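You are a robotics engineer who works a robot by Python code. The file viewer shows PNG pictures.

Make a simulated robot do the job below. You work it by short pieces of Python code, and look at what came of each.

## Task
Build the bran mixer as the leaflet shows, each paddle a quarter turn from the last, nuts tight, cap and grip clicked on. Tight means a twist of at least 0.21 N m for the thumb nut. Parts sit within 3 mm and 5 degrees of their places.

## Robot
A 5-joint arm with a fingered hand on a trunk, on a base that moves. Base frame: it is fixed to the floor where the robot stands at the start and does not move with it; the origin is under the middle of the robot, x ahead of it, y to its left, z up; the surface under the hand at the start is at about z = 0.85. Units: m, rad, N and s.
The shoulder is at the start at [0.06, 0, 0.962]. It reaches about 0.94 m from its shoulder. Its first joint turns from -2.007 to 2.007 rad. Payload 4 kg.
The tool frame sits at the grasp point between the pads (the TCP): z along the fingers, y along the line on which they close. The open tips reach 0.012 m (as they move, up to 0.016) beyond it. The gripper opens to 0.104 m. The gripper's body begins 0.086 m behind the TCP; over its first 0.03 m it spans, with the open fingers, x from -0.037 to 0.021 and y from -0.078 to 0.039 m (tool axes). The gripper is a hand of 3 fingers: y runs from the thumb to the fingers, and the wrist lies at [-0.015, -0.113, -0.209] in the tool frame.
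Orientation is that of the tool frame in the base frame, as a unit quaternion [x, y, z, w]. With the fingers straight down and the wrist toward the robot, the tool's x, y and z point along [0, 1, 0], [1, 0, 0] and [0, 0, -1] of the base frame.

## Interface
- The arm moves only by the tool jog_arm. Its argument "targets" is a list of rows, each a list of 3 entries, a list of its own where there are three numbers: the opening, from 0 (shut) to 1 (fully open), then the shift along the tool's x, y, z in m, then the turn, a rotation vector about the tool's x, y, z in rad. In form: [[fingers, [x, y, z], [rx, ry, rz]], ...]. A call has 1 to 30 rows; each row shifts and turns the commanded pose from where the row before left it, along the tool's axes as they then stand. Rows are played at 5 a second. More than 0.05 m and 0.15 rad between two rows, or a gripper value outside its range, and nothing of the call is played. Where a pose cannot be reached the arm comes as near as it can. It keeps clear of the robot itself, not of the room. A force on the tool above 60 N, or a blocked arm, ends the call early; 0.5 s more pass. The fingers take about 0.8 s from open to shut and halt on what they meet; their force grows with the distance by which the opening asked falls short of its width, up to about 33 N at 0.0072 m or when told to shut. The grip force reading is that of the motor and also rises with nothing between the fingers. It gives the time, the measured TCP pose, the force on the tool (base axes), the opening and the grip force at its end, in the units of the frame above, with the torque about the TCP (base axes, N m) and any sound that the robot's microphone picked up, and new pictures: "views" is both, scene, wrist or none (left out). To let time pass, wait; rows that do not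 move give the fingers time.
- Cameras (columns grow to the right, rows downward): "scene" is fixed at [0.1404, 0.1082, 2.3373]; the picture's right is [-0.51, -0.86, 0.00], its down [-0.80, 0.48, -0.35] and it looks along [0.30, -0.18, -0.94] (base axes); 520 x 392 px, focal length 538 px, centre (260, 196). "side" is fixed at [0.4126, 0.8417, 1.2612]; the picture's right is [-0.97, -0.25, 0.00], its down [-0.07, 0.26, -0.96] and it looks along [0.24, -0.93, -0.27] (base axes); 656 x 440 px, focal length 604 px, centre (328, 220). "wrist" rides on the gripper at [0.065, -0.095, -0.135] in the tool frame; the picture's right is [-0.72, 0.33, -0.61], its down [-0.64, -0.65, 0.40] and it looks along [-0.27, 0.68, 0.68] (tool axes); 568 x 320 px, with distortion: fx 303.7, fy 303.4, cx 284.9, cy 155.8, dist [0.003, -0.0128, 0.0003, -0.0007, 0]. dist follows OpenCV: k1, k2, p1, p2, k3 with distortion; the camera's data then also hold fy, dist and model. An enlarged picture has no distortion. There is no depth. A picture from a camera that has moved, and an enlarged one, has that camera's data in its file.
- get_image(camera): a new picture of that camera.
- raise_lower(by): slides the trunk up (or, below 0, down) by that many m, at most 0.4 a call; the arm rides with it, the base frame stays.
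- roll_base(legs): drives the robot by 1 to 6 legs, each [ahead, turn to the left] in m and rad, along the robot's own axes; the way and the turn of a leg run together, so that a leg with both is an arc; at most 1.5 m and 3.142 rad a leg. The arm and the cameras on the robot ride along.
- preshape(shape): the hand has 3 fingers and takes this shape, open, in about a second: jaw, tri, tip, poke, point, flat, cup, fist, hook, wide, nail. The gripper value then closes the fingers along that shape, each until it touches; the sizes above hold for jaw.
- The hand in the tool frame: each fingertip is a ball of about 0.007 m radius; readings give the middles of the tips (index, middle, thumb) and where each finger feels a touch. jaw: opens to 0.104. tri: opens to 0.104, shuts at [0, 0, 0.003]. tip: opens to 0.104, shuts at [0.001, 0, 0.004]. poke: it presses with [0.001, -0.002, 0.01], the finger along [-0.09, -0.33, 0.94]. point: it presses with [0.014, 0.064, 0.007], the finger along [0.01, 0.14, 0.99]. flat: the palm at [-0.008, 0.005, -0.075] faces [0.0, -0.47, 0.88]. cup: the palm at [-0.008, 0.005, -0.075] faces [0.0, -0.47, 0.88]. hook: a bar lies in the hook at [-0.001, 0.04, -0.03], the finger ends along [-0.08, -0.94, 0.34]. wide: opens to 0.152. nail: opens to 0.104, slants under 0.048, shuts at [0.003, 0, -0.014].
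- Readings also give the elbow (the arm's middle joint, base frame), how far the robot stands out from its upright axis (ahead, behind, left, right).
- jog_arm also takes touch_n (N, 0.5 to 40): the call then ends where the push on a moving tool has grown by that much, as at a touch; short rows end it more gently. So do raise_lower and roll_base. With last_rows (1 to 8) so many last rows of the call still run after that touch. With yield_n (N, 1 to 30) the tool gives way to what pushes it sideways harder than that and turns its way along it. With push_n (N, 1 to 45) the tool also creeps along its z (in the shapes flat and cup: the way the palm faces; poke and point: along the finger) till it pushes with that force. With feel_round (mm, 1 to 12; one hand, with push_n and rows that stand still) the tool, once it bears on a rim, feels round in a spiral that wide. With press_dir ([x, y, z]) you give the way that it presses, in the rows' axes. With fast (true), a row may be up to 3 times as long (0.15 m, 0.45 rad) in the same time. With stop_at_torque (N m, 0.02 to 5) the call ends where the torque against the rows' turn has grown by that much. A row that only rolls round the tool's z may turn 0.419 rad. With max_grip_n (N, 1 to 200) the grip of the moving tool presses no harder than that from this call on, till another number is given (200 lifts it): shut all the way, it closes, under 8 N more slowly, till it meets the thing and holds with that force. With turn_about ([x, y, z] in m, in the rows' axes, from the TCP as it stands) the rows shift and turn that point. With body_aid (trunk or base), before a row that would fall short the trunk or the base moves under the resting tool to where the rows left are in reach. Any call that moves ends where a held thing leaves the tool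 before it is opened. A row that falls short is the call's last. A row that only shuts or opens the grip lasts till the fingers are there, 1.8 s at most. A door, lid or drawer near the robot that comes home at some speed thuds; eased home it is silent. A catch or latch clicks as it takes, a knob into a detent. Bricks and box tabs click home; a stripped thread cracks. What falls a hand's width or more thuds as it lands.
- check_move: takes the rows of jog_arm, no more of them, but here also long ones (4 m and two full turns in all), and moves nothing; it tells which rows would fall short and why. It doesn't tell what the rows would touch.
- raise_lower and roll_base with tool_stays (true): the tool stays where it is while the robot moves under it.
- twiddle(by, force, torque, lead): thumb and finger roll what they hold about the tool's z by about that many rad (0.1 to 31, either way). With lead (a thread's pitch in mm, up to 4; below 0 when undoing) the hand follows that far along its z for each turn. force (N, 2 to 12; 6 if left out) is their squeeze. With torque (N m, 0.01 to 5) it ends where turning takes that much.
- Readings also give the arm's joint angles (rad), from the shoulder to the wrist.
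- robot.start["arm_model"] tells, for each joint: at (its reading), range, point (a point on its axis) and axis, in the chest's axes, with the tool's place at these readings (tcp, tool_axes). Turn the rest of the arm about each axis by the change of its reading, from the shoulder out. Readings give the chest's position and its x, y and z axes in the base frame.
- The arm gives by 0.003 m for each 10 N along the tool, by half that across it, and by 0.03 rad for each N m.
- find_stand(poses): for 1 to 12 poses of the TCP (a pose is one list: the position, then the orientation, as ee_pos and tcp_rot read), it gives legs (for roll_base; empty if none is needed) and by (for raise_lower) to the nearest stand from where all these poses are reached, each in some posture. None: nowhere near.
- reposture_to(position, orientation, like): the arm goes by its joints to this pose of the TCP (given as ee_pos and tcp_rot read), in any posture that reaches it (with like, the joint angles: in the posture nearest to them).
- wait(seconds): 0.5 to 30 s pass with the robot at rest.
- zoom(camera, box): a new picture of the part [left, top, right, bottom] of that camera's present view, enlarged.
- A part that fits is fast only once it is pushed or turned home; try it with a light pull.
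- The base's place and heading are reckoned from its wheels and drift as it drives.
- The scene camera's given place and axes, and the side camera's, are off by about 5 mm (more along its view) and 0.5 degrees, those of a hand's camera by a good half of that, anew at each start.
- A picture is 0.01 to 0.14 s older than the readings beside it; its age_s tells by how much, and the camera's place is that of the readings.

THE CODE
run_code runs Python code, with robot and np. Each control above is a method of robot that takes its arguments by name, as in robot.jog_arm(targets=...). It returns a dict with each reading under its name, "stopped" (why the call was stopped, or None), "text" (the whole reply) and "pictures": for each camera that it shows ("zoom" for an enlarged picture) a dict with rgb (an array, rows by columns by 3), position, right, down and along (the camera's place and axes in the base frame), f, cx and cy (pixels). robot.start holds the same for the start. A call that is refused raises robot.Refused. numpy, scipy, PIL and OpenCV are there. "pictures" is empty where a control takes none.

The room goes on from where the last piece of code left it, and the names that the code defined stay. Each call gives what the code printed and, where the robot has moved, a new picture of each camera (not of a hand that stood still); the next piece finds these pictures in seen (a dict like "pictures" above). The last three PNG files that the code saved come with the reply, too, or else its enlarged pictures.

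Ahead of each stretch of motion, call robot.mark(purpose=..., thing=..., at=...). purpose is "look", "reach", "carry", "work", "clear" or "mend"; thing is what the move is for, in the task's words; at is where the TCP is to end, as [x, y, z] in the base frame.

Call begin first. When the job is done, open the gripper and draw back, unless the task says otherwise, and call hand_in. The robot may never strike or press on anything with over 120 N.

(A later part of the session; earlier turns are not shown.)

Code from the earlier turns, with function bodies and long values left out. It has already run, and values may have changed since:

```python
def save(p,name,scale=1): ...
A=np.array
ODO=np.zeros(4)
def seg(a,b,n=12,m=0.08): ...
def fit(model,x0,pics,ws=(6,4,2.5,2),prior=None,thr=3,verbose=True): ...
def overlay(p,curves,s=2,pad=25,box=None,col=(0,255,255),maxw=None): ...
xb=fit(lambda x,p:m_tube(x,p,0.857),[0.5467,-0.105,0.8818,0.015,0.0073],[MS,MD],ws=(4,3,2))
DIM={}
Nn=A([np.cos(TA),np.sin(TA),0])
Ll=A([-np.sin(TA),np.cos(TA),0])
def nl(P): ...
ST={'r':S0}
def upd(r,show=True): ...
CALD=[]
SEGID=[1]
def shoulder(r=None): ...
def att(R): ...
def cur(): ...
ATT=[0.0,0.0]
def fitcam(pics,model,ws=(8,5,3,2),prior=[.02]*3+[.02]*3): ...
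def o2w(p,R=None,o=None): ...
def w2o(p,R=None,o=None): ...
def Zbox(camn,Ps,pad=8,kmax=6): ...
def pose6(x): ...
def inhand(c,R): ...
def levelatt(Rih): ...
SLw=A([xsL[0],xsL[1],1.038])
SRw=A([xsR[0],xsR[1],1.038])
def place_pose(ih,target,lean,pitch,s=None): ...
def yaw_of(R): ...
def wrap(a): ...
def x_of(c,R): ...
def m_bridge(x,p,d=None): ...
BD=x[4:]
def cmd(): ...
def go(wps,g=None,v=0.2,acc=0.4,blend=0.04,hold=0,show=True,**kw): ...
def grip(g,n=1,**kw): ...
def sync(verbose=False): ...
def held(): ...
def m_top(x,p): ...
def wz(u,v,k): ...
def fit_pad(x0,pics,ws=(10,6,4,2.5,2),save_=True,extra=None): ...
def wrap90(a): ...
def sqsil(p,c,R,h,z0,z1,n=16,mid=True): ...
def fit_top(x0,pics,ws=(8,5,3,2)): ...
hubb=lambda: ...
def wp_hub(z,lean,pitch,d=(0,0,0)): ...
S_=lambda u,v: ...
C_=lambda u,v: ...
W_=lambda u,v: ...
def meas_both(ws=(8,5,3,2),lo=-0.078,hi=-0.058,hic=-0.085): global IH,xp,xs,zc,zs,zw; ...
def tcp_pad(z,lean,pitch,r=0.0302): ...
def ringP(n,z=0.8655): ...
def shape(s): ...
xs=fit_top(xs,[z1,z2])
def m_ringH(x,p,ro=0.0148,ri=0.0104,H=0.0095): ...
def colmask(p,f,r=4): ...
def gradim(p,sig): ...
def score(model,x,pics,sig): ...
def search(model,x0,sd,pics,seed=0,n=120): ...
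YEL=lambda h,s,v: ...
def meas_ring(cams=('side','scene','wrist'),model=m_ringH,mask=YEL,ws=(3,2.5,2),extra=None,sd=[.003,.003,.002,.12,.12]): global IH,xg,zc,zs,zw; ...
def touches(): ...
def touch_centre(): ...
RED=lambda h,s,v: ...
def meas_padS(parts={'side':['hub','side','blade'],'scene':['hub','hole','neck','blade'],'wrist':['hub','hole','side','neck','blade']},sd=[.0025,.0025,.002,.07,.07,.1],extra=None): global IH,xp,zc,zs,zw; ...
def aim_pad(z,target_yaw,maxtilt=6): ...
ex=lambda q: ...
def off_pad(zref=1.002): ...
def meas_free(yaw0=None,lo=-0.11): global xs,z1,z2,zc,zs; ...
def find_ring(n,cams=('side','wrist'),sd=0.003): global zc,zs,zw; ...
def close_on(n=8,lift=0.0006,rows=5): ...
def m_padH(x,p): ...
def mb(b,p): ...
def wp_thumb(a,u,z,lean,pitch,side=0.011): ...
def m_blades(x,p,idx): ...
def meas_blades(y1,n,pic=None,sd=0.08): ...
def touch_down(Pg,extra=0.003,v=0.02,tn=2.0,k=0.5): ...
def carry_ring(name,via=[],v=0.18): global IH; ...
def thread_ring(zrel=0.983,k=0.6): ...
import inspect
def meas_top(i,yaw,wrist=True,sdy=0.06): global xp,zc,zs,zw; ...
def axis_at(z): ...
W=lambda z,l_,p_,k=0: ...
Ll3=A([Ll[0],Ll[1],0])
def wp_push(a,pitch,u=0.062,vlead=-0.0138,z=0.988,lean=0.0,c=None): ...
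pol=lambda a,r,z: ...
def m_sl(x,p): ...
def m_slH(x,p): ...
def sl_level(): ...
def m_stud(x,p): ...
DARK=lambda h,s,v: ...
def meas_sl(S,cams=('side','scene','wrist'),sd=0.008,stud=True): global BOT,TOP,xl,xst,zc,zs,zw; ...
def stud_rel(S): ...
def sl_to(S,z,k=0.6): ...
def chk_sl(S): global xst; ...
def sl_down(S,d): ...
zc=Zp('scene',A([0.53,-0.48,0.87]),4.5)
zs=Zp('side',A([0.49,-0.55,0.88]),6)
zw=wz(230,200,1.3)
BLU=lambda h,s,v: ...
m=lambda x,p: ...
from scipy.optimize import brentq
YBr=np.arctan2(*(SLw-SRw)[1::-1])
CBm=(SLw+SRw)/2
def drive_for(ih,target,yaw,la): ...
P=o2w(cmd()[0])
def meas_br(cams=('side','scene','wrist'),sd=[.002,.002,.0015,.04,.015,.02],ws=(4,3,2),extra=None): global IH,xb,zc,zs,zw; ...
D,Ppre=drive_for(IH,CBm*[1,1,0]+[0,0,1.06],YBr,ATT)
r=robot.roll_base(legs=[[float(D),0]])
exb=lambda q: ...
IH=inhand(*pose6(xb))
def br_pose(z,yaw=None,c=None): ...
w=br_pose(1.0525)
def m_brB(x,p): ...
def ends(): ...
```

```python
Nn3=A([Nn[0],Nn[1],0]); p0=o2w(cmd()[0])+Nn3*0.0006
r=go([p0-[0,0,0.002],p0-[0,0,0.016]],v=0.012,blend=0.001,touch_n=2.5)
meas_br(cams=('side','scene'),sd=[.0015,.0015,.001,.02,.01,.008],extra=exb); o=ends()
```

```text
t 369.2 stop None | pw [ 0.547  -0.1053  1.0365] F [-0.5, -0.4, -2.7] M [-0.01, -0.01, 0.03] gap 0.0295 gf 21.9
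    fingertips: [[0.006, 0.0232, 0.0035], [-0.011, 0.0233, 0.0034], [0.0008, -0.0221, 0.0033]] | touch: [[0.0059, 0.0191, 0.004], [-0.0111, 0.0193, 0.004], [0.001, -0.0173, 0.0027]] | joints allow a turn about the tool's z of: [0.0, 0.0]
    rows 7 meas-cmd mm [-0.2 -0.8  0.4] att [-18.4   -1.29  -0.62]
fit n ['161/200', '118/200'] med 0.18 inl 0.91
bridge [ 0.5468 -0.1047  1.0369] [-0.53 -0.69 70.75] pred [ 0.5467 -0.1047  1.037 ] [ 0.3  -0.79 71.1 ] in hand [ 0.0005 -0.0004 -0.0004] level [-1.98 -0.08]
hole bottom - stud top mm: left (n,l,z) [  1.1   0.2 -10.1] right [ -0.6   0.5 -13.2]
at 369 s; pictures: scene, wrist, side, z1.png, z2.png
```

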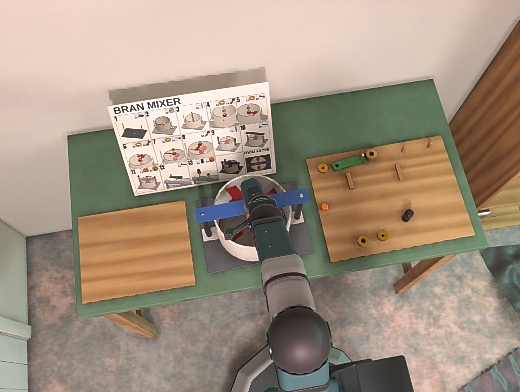

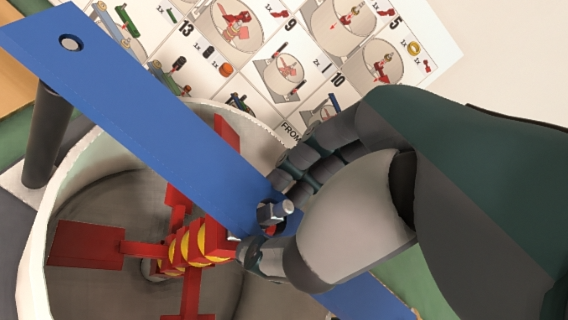

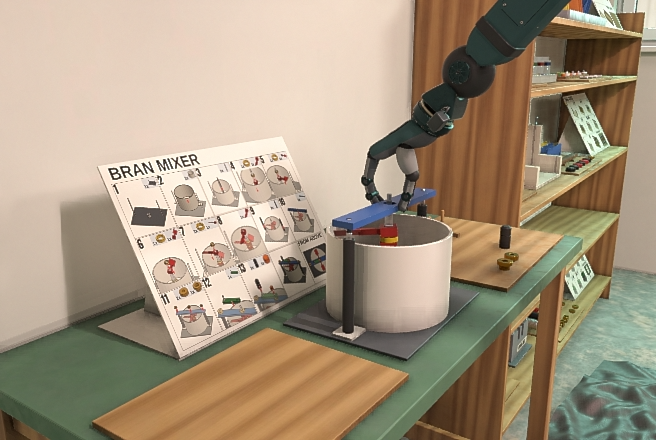

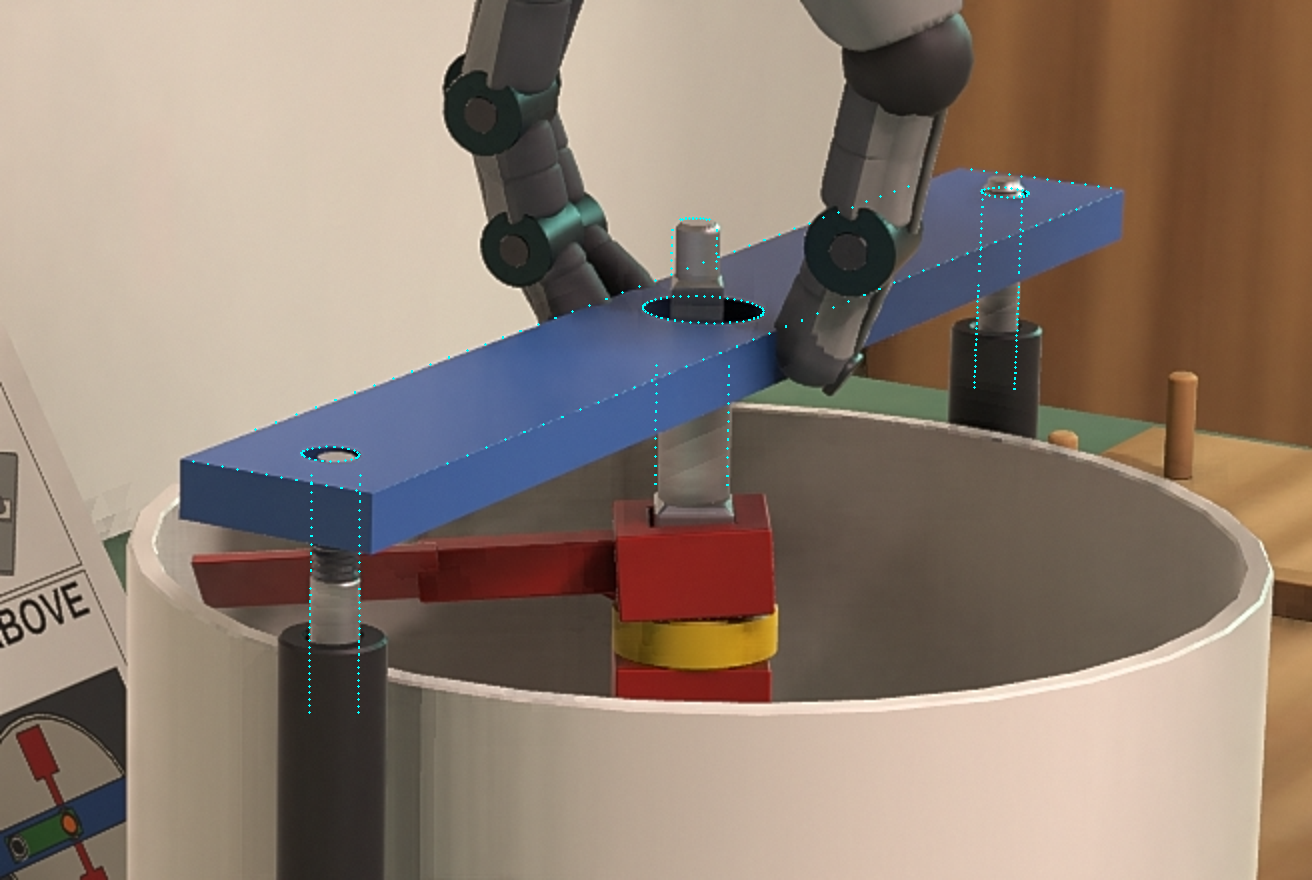

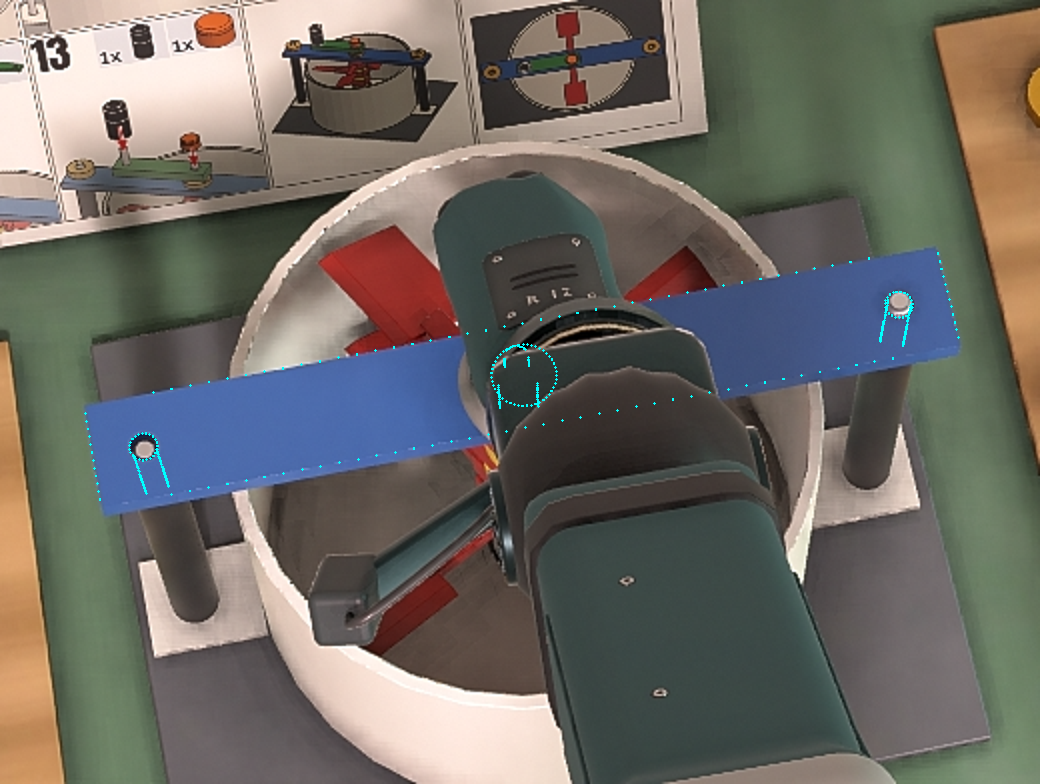

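```python
p0=o2w(cmd()[0]); ATT[:]=[np.radians(-1.75),np.radians(-0.3)]
r=go([p0*[1,1,0]+[-0.0002,0,1.0165]],v=0.015,touch_n=4.0)
meas_br(cams=('side','scene'),sd=[.0015,.0015,.002,.02,.01,.008]); o=ends()
```

```text
t 370.8 stop stopped in row 5: the force on the tool changed by as much as was asked; the commanded pose now lies on the row's line, as far along as the tool got | pw [ 0.5477 -0.1027  1.0278] F [-1.2, -0.1, -2.6] M [0.01, -0.03, -0.01] gap 0.0296 gf 21.6
    fingertips: [[0.006, 0.0232, 0.0035], [-0.011, 0.0233, 0.0034], [0.0008, -0.0221, 0.0033]] | touch: [[0.0058, 0.0194, 0.0037], [-0.0104, 0.0185, 0.0034], [0.0013, -0.0173, 0.0031]] | joints allow a turn about the tool's z of: [0.0, 0.0] | stopped in row 5: the force on the tool changed by as much as was asked; the commanded pose now lies on the row's line, as far along as the tool got
    rows 7 meas-cmd mm [0.7 1.5 0.9] att [-18.4   -1.29  -0.62]
fit n ['146/200', '106/200'] med 0.2 inl 0.86
bridge [ 0.547 -0.104  1.028] [-0.6  -0.01 70.73] pred [ 0.5475 -0.1021  1.0282] [-0.53 -0.69 70.75] in hand [-0.0014 -0.0003 -0.0001] level [-1.29 -0.02]
hole bottom - stud top mm: left (n,l,z) [  1.1   0.9 -20.5] right [ -0.7   1.1 -20.5]
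at 371 s; pictures: scene, wrist, side, z1.png, z2.png
```

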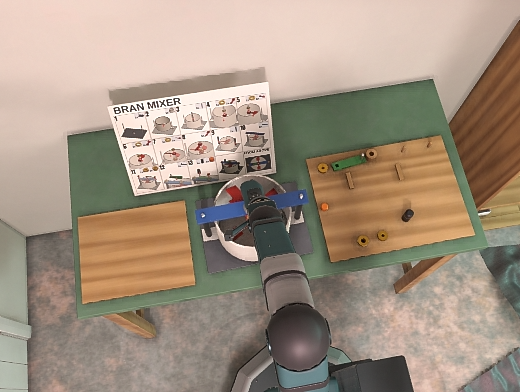

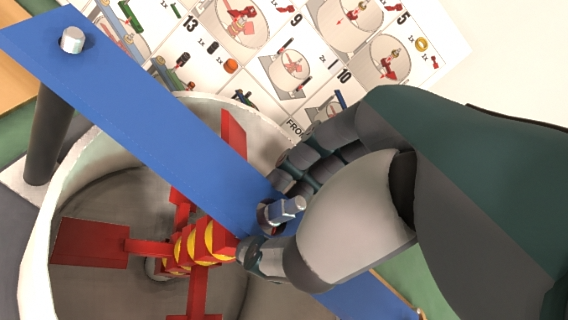

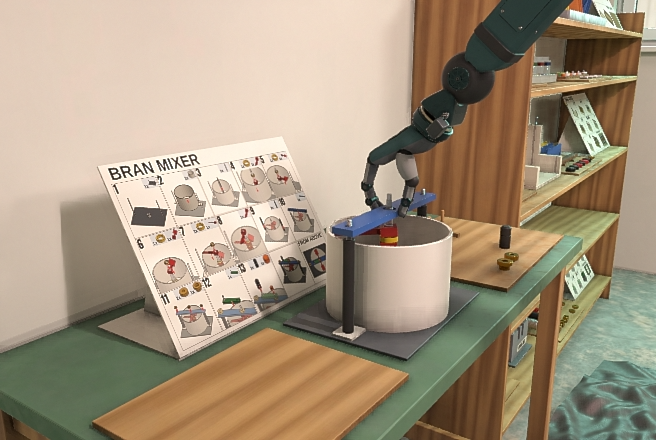

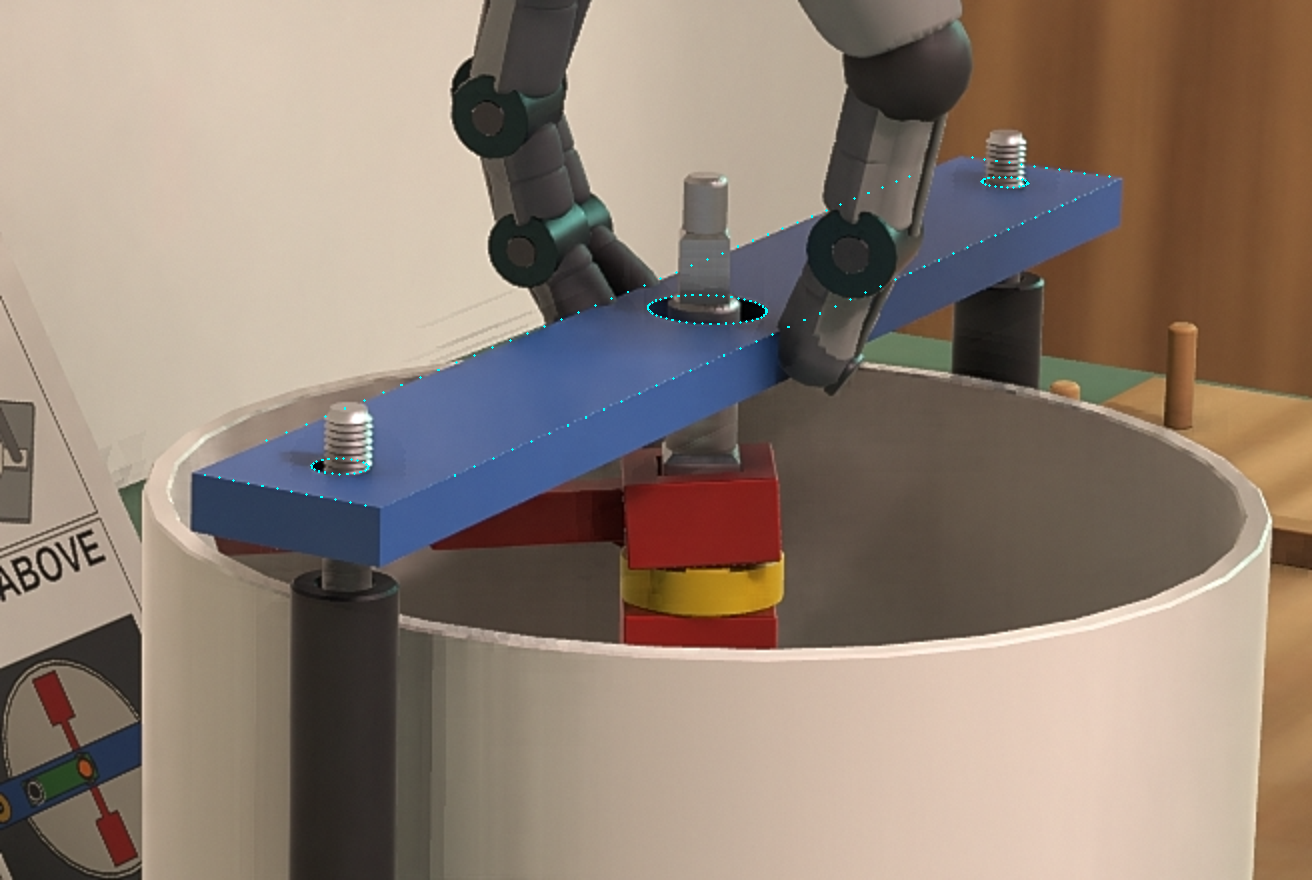

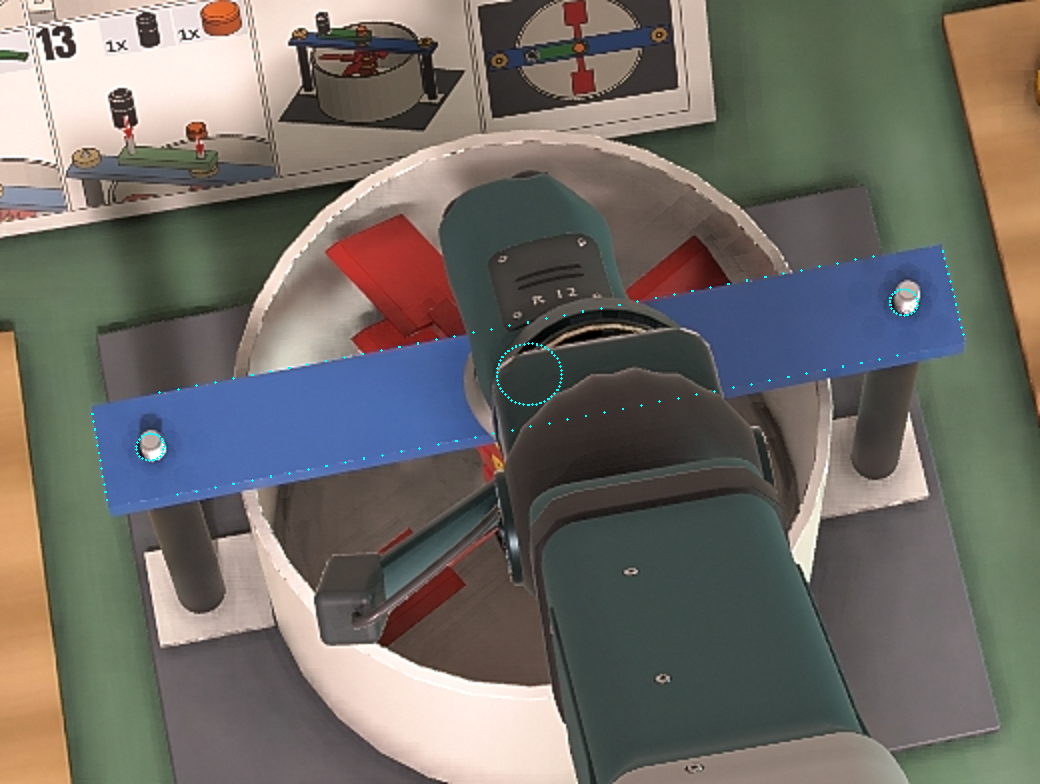

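```python
p0=o2w(cmd()[0]); e=att(cmd()[1]); ATT[:]=e[1:]
r=go([p0*[1,1,0]+[-0.0004,-0.0008,1.0165]],v=0.015,touch_n=5.0)
meas_br(cams=('side','scene'),sd=[.0015,.0015,.002,.02,.01,.008]); o=ends()
```

```text
t 371.9 stop stopped in row 3: the force on the tool changed by as much as was asked; the commanded pose now lies on the row's line, as far along as the tool got | pw [ 0.5475 -0.1026  1.0277] F [-0.3, -0.4, -1.1] M [0.0, -0.05, 0.01] gap 0.0299 gf 22.2
    fingertips: [[0.006, 0.0232, 0.0035], [-0.011, 0.0233, 0.0034], [0.0008, -0.0221, 0.0033]] | touch: [[0.0056, 0.0189, 0.004], [-0.0108, 0.019, 0.0038], [0.0007, -0.0172, 0.0025]] | joints allow a turn about the tool's z of: [0.0, 0.0] | stopped in row 3: the force on the tool changed by as much as was asked; the commanded pose now lies on the row's line, as far along as the tool got
    rows 4 meas-cmd mm [0.4 1.4 1.2] att [-18.4   -1.29  -0.62]
fit n ['146/200', '106/200'] med 0.21 inl 0.86
bridge [ 0.5468 -0.1039  1.028 ] [-0.56 -0.   70.73] pred [ 0.5468 -0.1039  1.0279] [-0.6  -0.01 70.73] in hand [-0.0014 -0.0002 -0.0002] level [-1.29 -0.06]
hole bottom - stud top mm: left (n,l,z) [  1.    0.9 -20.5] right [ -0.8   1.1 -20.5]
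at 372 s; pictures: scene, wrist, side, z1.png, z2.png
```

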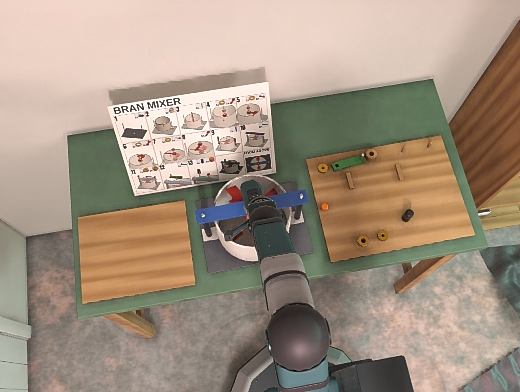

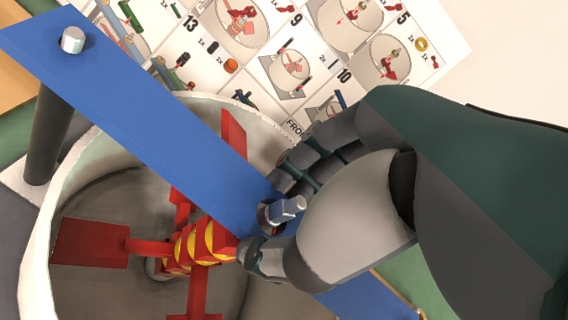

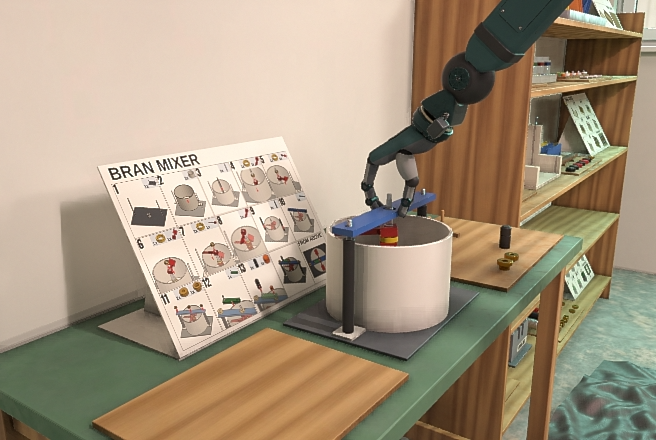

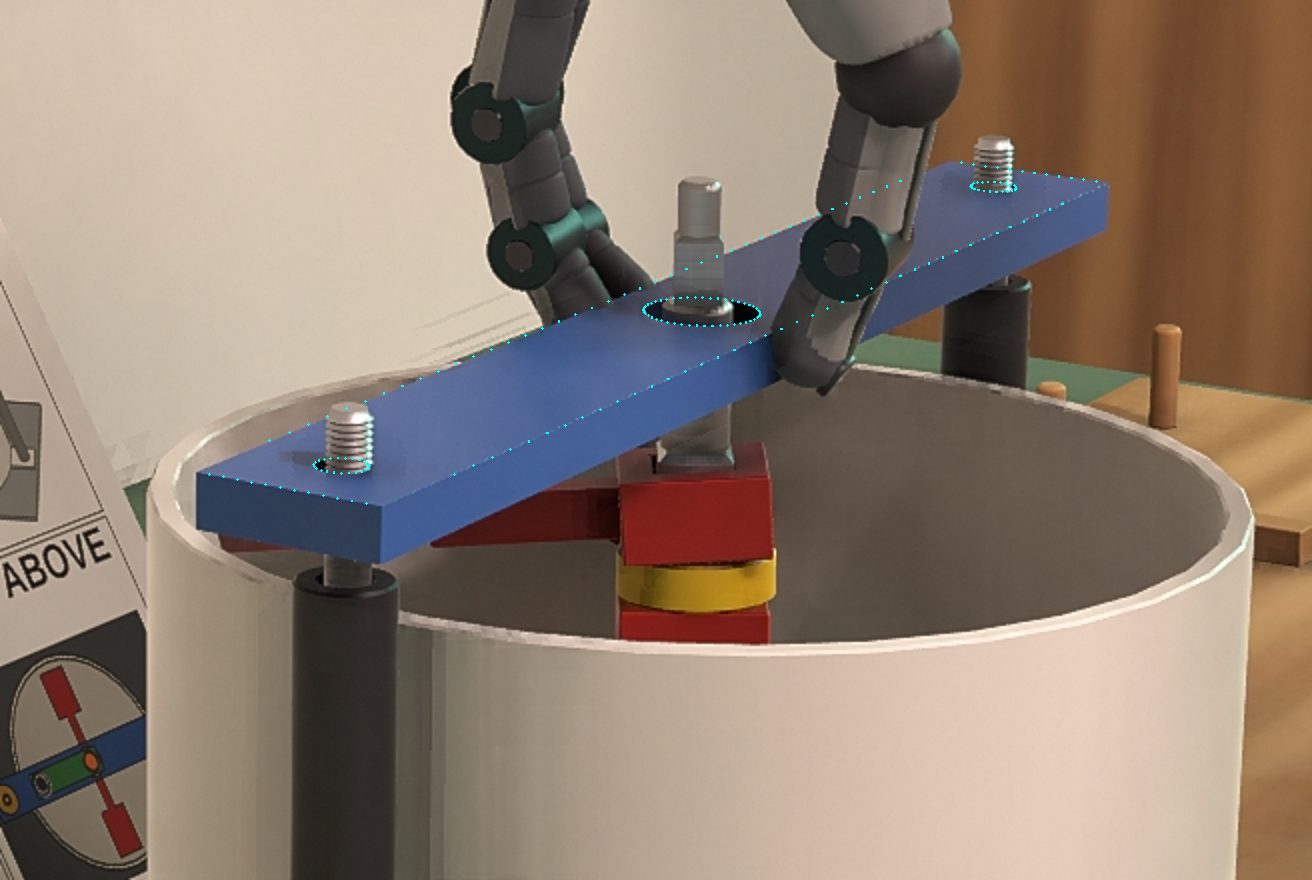

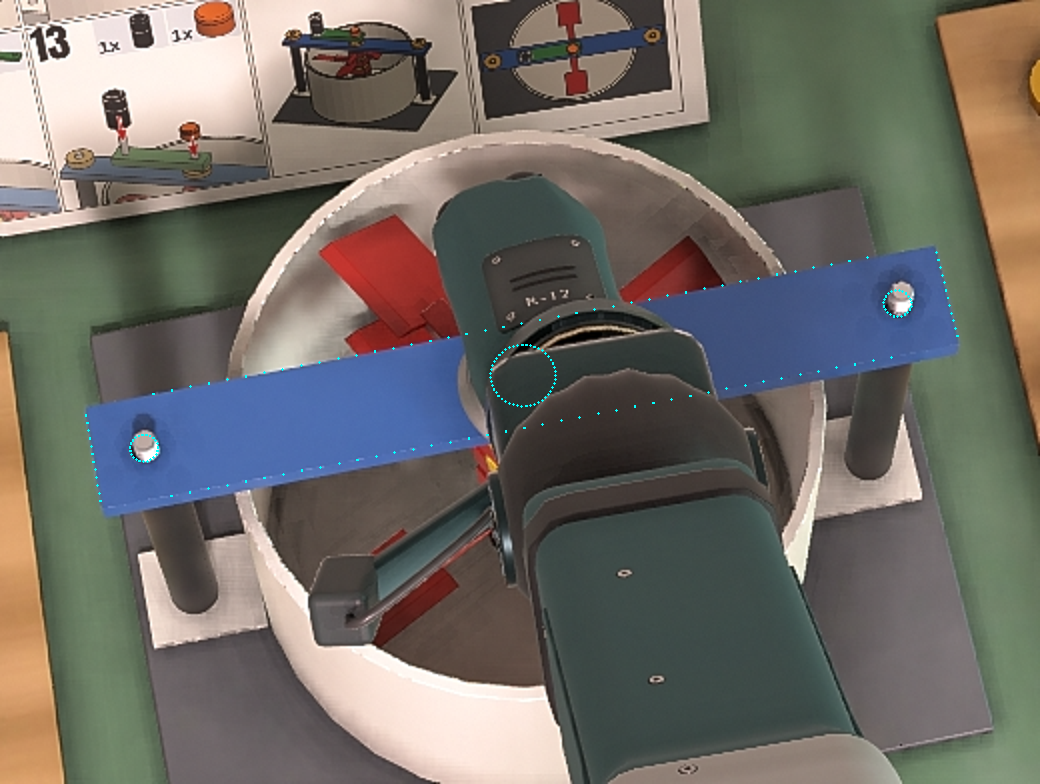

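```python
robot.mark(purpose='mend',thing='bridge',at=[float(CBm[0]),float(CBm[1]),1.0195])
pm=o2w(cur()[0]); ATT[:]=[np.radians(-1.85),np.radians(-0.3)]
go([pm-Ll3*0.0028+[0,0,0.0002]],v=0.01,hold=1)
meas_br(cams=('side','scene'),sd=[.001,.001,.001,.01,.005,.005]); o=ends()
```

```text
t 372.6 stop None | pw [ 0.5468 -0.1046  1.0284] F [-0.1, -0.2, -2.6] M [0.01, -0.03, -0.03] gap 0.0299 gf 21.7
    fingertips: [[0.006, 0.0232, 0.0035], [-0.011, 0.0233, 0.0034], [0.0008, -0.0221, 0.0033]] | touch: [[0.0062, 0.0194, 0.0038], [-0.0109, 0.0189, 0.0047], [0.0015, -0.0169, 0.003]] | joints allow a turn about the tool's z of: [0.0, 0.0]
    rows 3 meas-cmd mm [0.2 0.6 0.5] att [-17.92  -1.76  -0.28]
fit n ['146/200', '123/200'] med 0.24 inl 0.86
bridge [ 0.5465 -0.1051  1.0289] [-0.46  0.05 71.17] pred [ 0.5462 -0.1059  1.0287] [-0.23  0.47 71.2 ] in hand [-0.0005 -0.0001 -0.0004] level [-1.7   0.18]
hole bottom - stud top mm: left (n,l,z) [  0.   -0.4 -19.8] right [  0.2  -0.  -19.5]
at 373 s; pictures: scene, wrist, side, z1.png, z2.png
```

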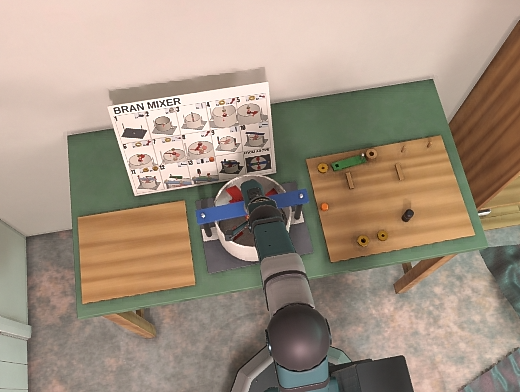

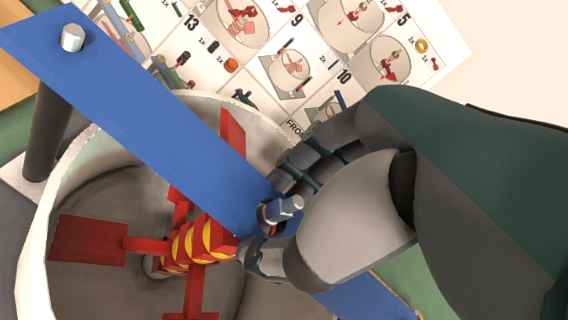

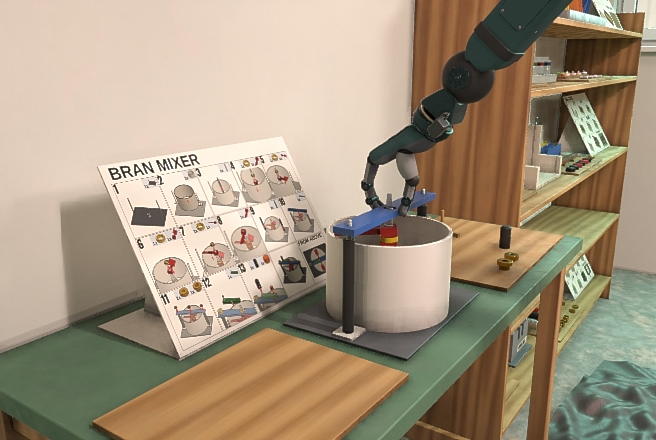

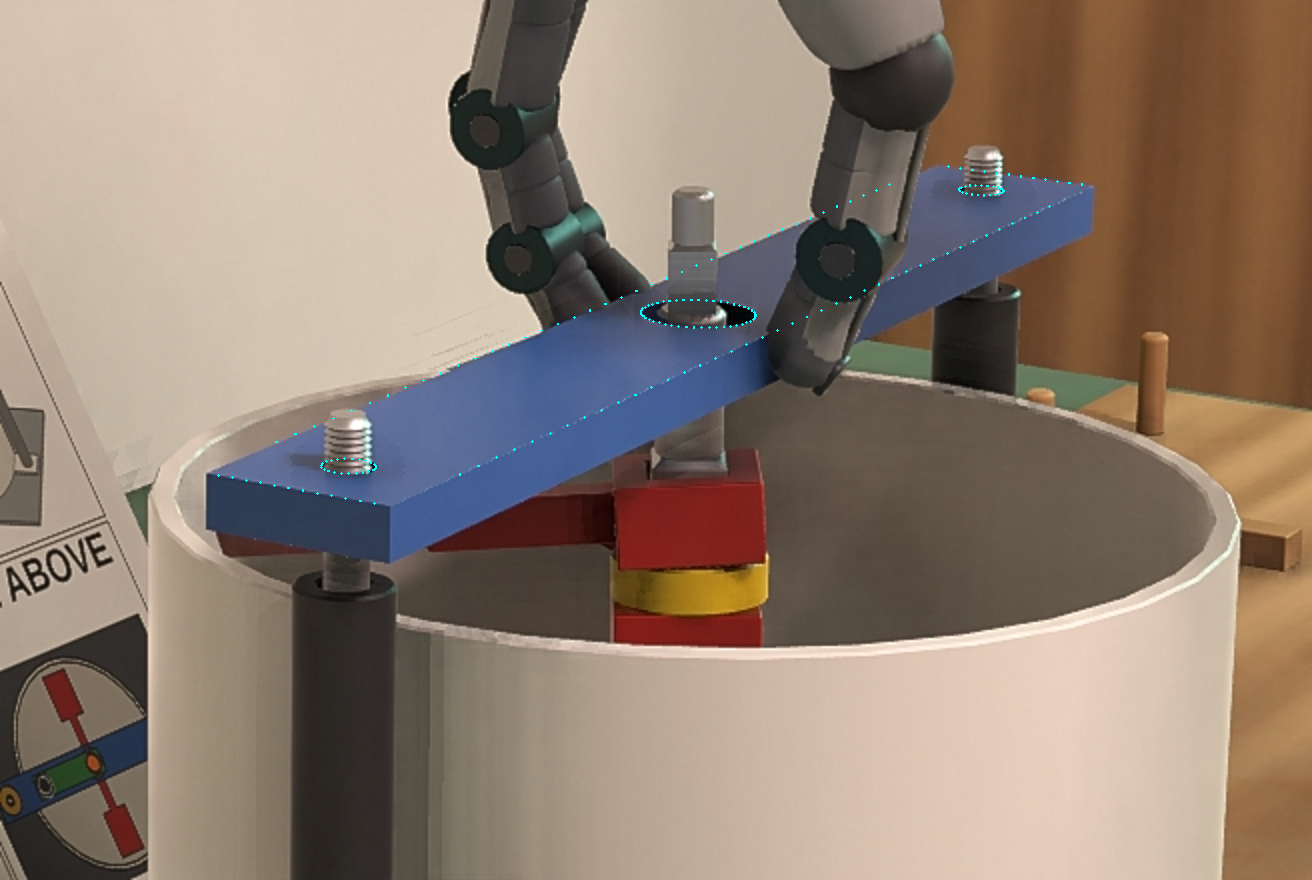

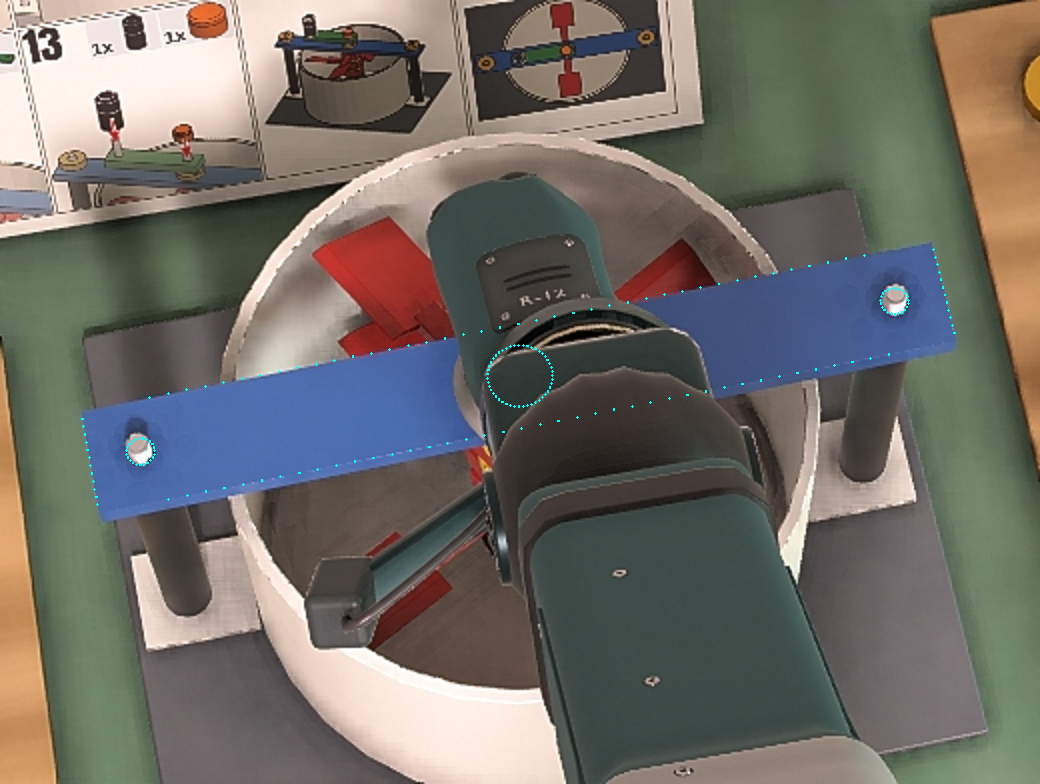

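```python
p0=o2w(cmd()[0])
r=go([p0*[1,1,0]+[0,0,1.0165]],v=0.012,touch_n=4.0)
meas_br(cams=('side','scene'),sd=[.001,.001,.002,.01,.01,.005]); o=ends()
```

```text
t 374.0 stop None | pw [ 0.5473 -0.1053  1.0179] F [0.0, 0.4, -2.9] M [-0.02, 0.05, -0.03] gap 0.0299 gf 21.9
    fingertips: [[0.006, 0.0232, 0.0035], [-0.011, 0.0233, 0.0034], [0.0008, -0.0221, 0.0033]] | touch: [[0.0062, 0.0187, 0.0039], [-0.0115, 0.0188, 0.0039], [0.0005, -0.0177, 0.003]] | joints allow a turn about the tool's z of: [0.0, 0.0]
    rows 5 meas-cmd mm [ 0.7 -0.1  1.4] att [-17.92  -1.76  -0.28]
fit n ['144/200', '102/200'] med 0.16 inl 0.88
bridge [ 0.5461 -0.1038  1.0181] [-0.41  0.02 71.17] pred [ 0.547  -0.1058  1.0183] [-0.46  0.05 71.17] in hand [ 0.0011 -0.0016 -0.0002] level [-1.73  0.13]
hole bottom - stud top mm: left (n,l,z) [ -0.8   0.7 -30.5] right [ -0.6   1.  -30.4]
at 374 s; pictures: scene, wrist, side, z1.png, z2.png
```

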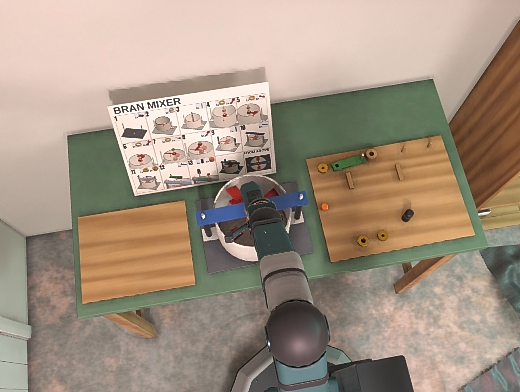

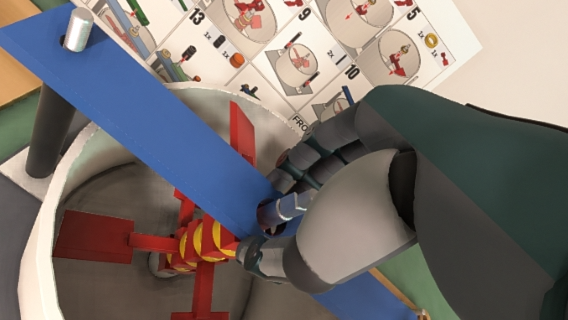

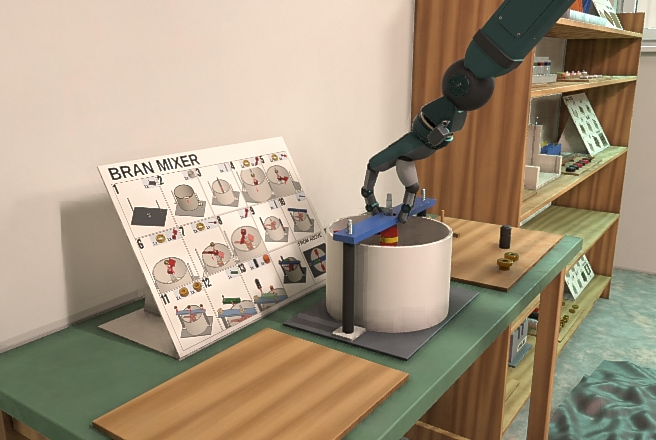

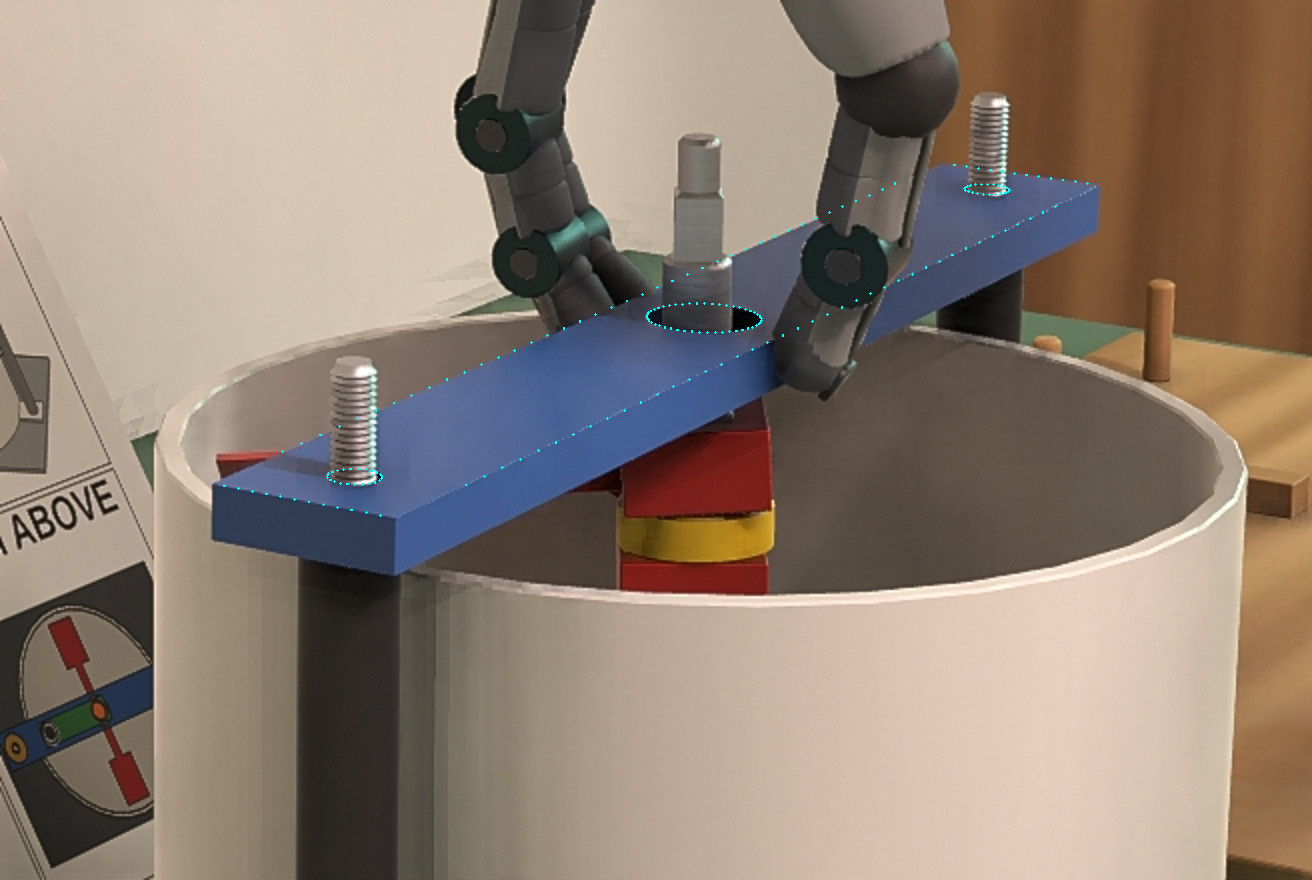

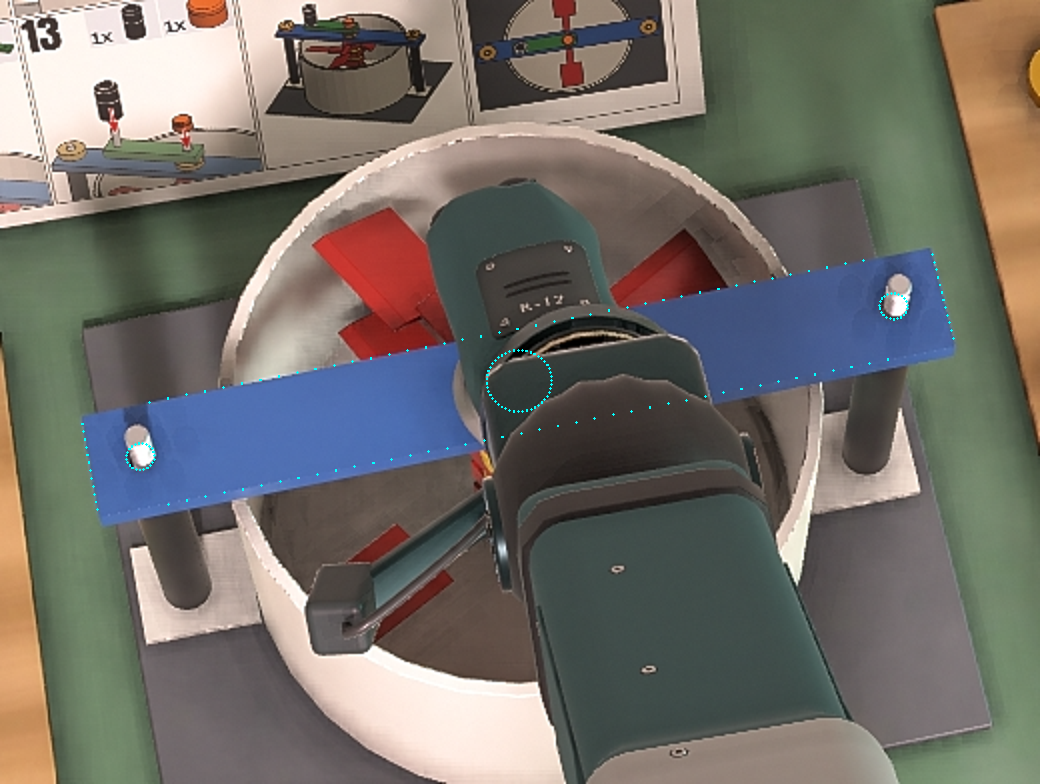

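```python
P=o2w(cmd()[0]); e=att(cmd()[1]); ATT[:]=[0,0]
robot.mark(purpose='clear',thing='bridge',at=[float(P[0]),float(P[1]),1.085])
grip(0.46,2,show=False)
go([dict(p=P+[0,0,0.03],lean=e[1],pitch=e[2]),P*[1,1,0]+[0,0,1.082]],v=0.1,acc=0.3,blend=0.01,show=False)
S=o2w(shoulder()); D=(-0.245-nl(S)[1])*1.01; print(nl(S),D)
robot.mark(purpose='reach',thing='bush',at=[float(DIM['bush'][0]),float(DIM['bush'][1]),0.875])
r=robot.roll_base(legs=[[float(D),0]]); upd(r); sync(); print(r['robot x, y, heading'])
ODO[:2]-=A([0.5425-0.5432,-0.1196+0.116])*abs(D)/0.356; SEGID[0]=4
xb0=xb.copy(); zs=Zbox('side',A([SLw+[0,0,.02],SRw+[0,0,.02],SLw-[0,0,.05],SRw-[0,0,.05]]),25); zc=Zbox('scene',A([SLw,SRw]),22)
for q in (zs,zc): colmask(q,BLU,3)
xb=fit(m_brB,xb0,[zs,zc],ws=(4,3,2)); print(xb[:3],np.degrees(xb[3:])); o=ends()
save(overlay(zs,m_brB(xb,zs),s=1.6,box='all'),'z1.png'); save(overlay(zc,m_brB(xb,zc),s=2,box='all'),'z2.png')
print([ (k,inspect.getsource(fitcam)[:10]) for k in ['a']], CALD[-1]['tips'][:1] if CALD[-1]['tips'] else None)
```

```text
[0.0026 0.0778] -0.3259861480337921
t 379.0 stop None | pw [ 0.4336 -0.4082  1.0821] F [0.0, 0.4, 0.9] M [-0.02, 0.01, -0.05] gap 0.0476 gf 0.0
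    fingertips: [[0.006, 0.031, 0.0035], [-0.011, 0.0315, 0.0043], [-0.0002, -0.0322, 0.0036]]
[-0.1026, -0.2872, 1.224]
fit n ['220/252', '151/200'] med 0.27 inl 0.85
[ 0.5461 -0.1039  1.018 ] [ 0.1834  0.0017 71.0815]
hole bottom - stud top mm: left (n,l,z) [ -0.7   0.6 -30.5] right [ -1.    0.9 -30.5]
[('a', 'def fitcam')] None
at 379 s; pictures: scene, wrist, side, z1.png, z2.png
```

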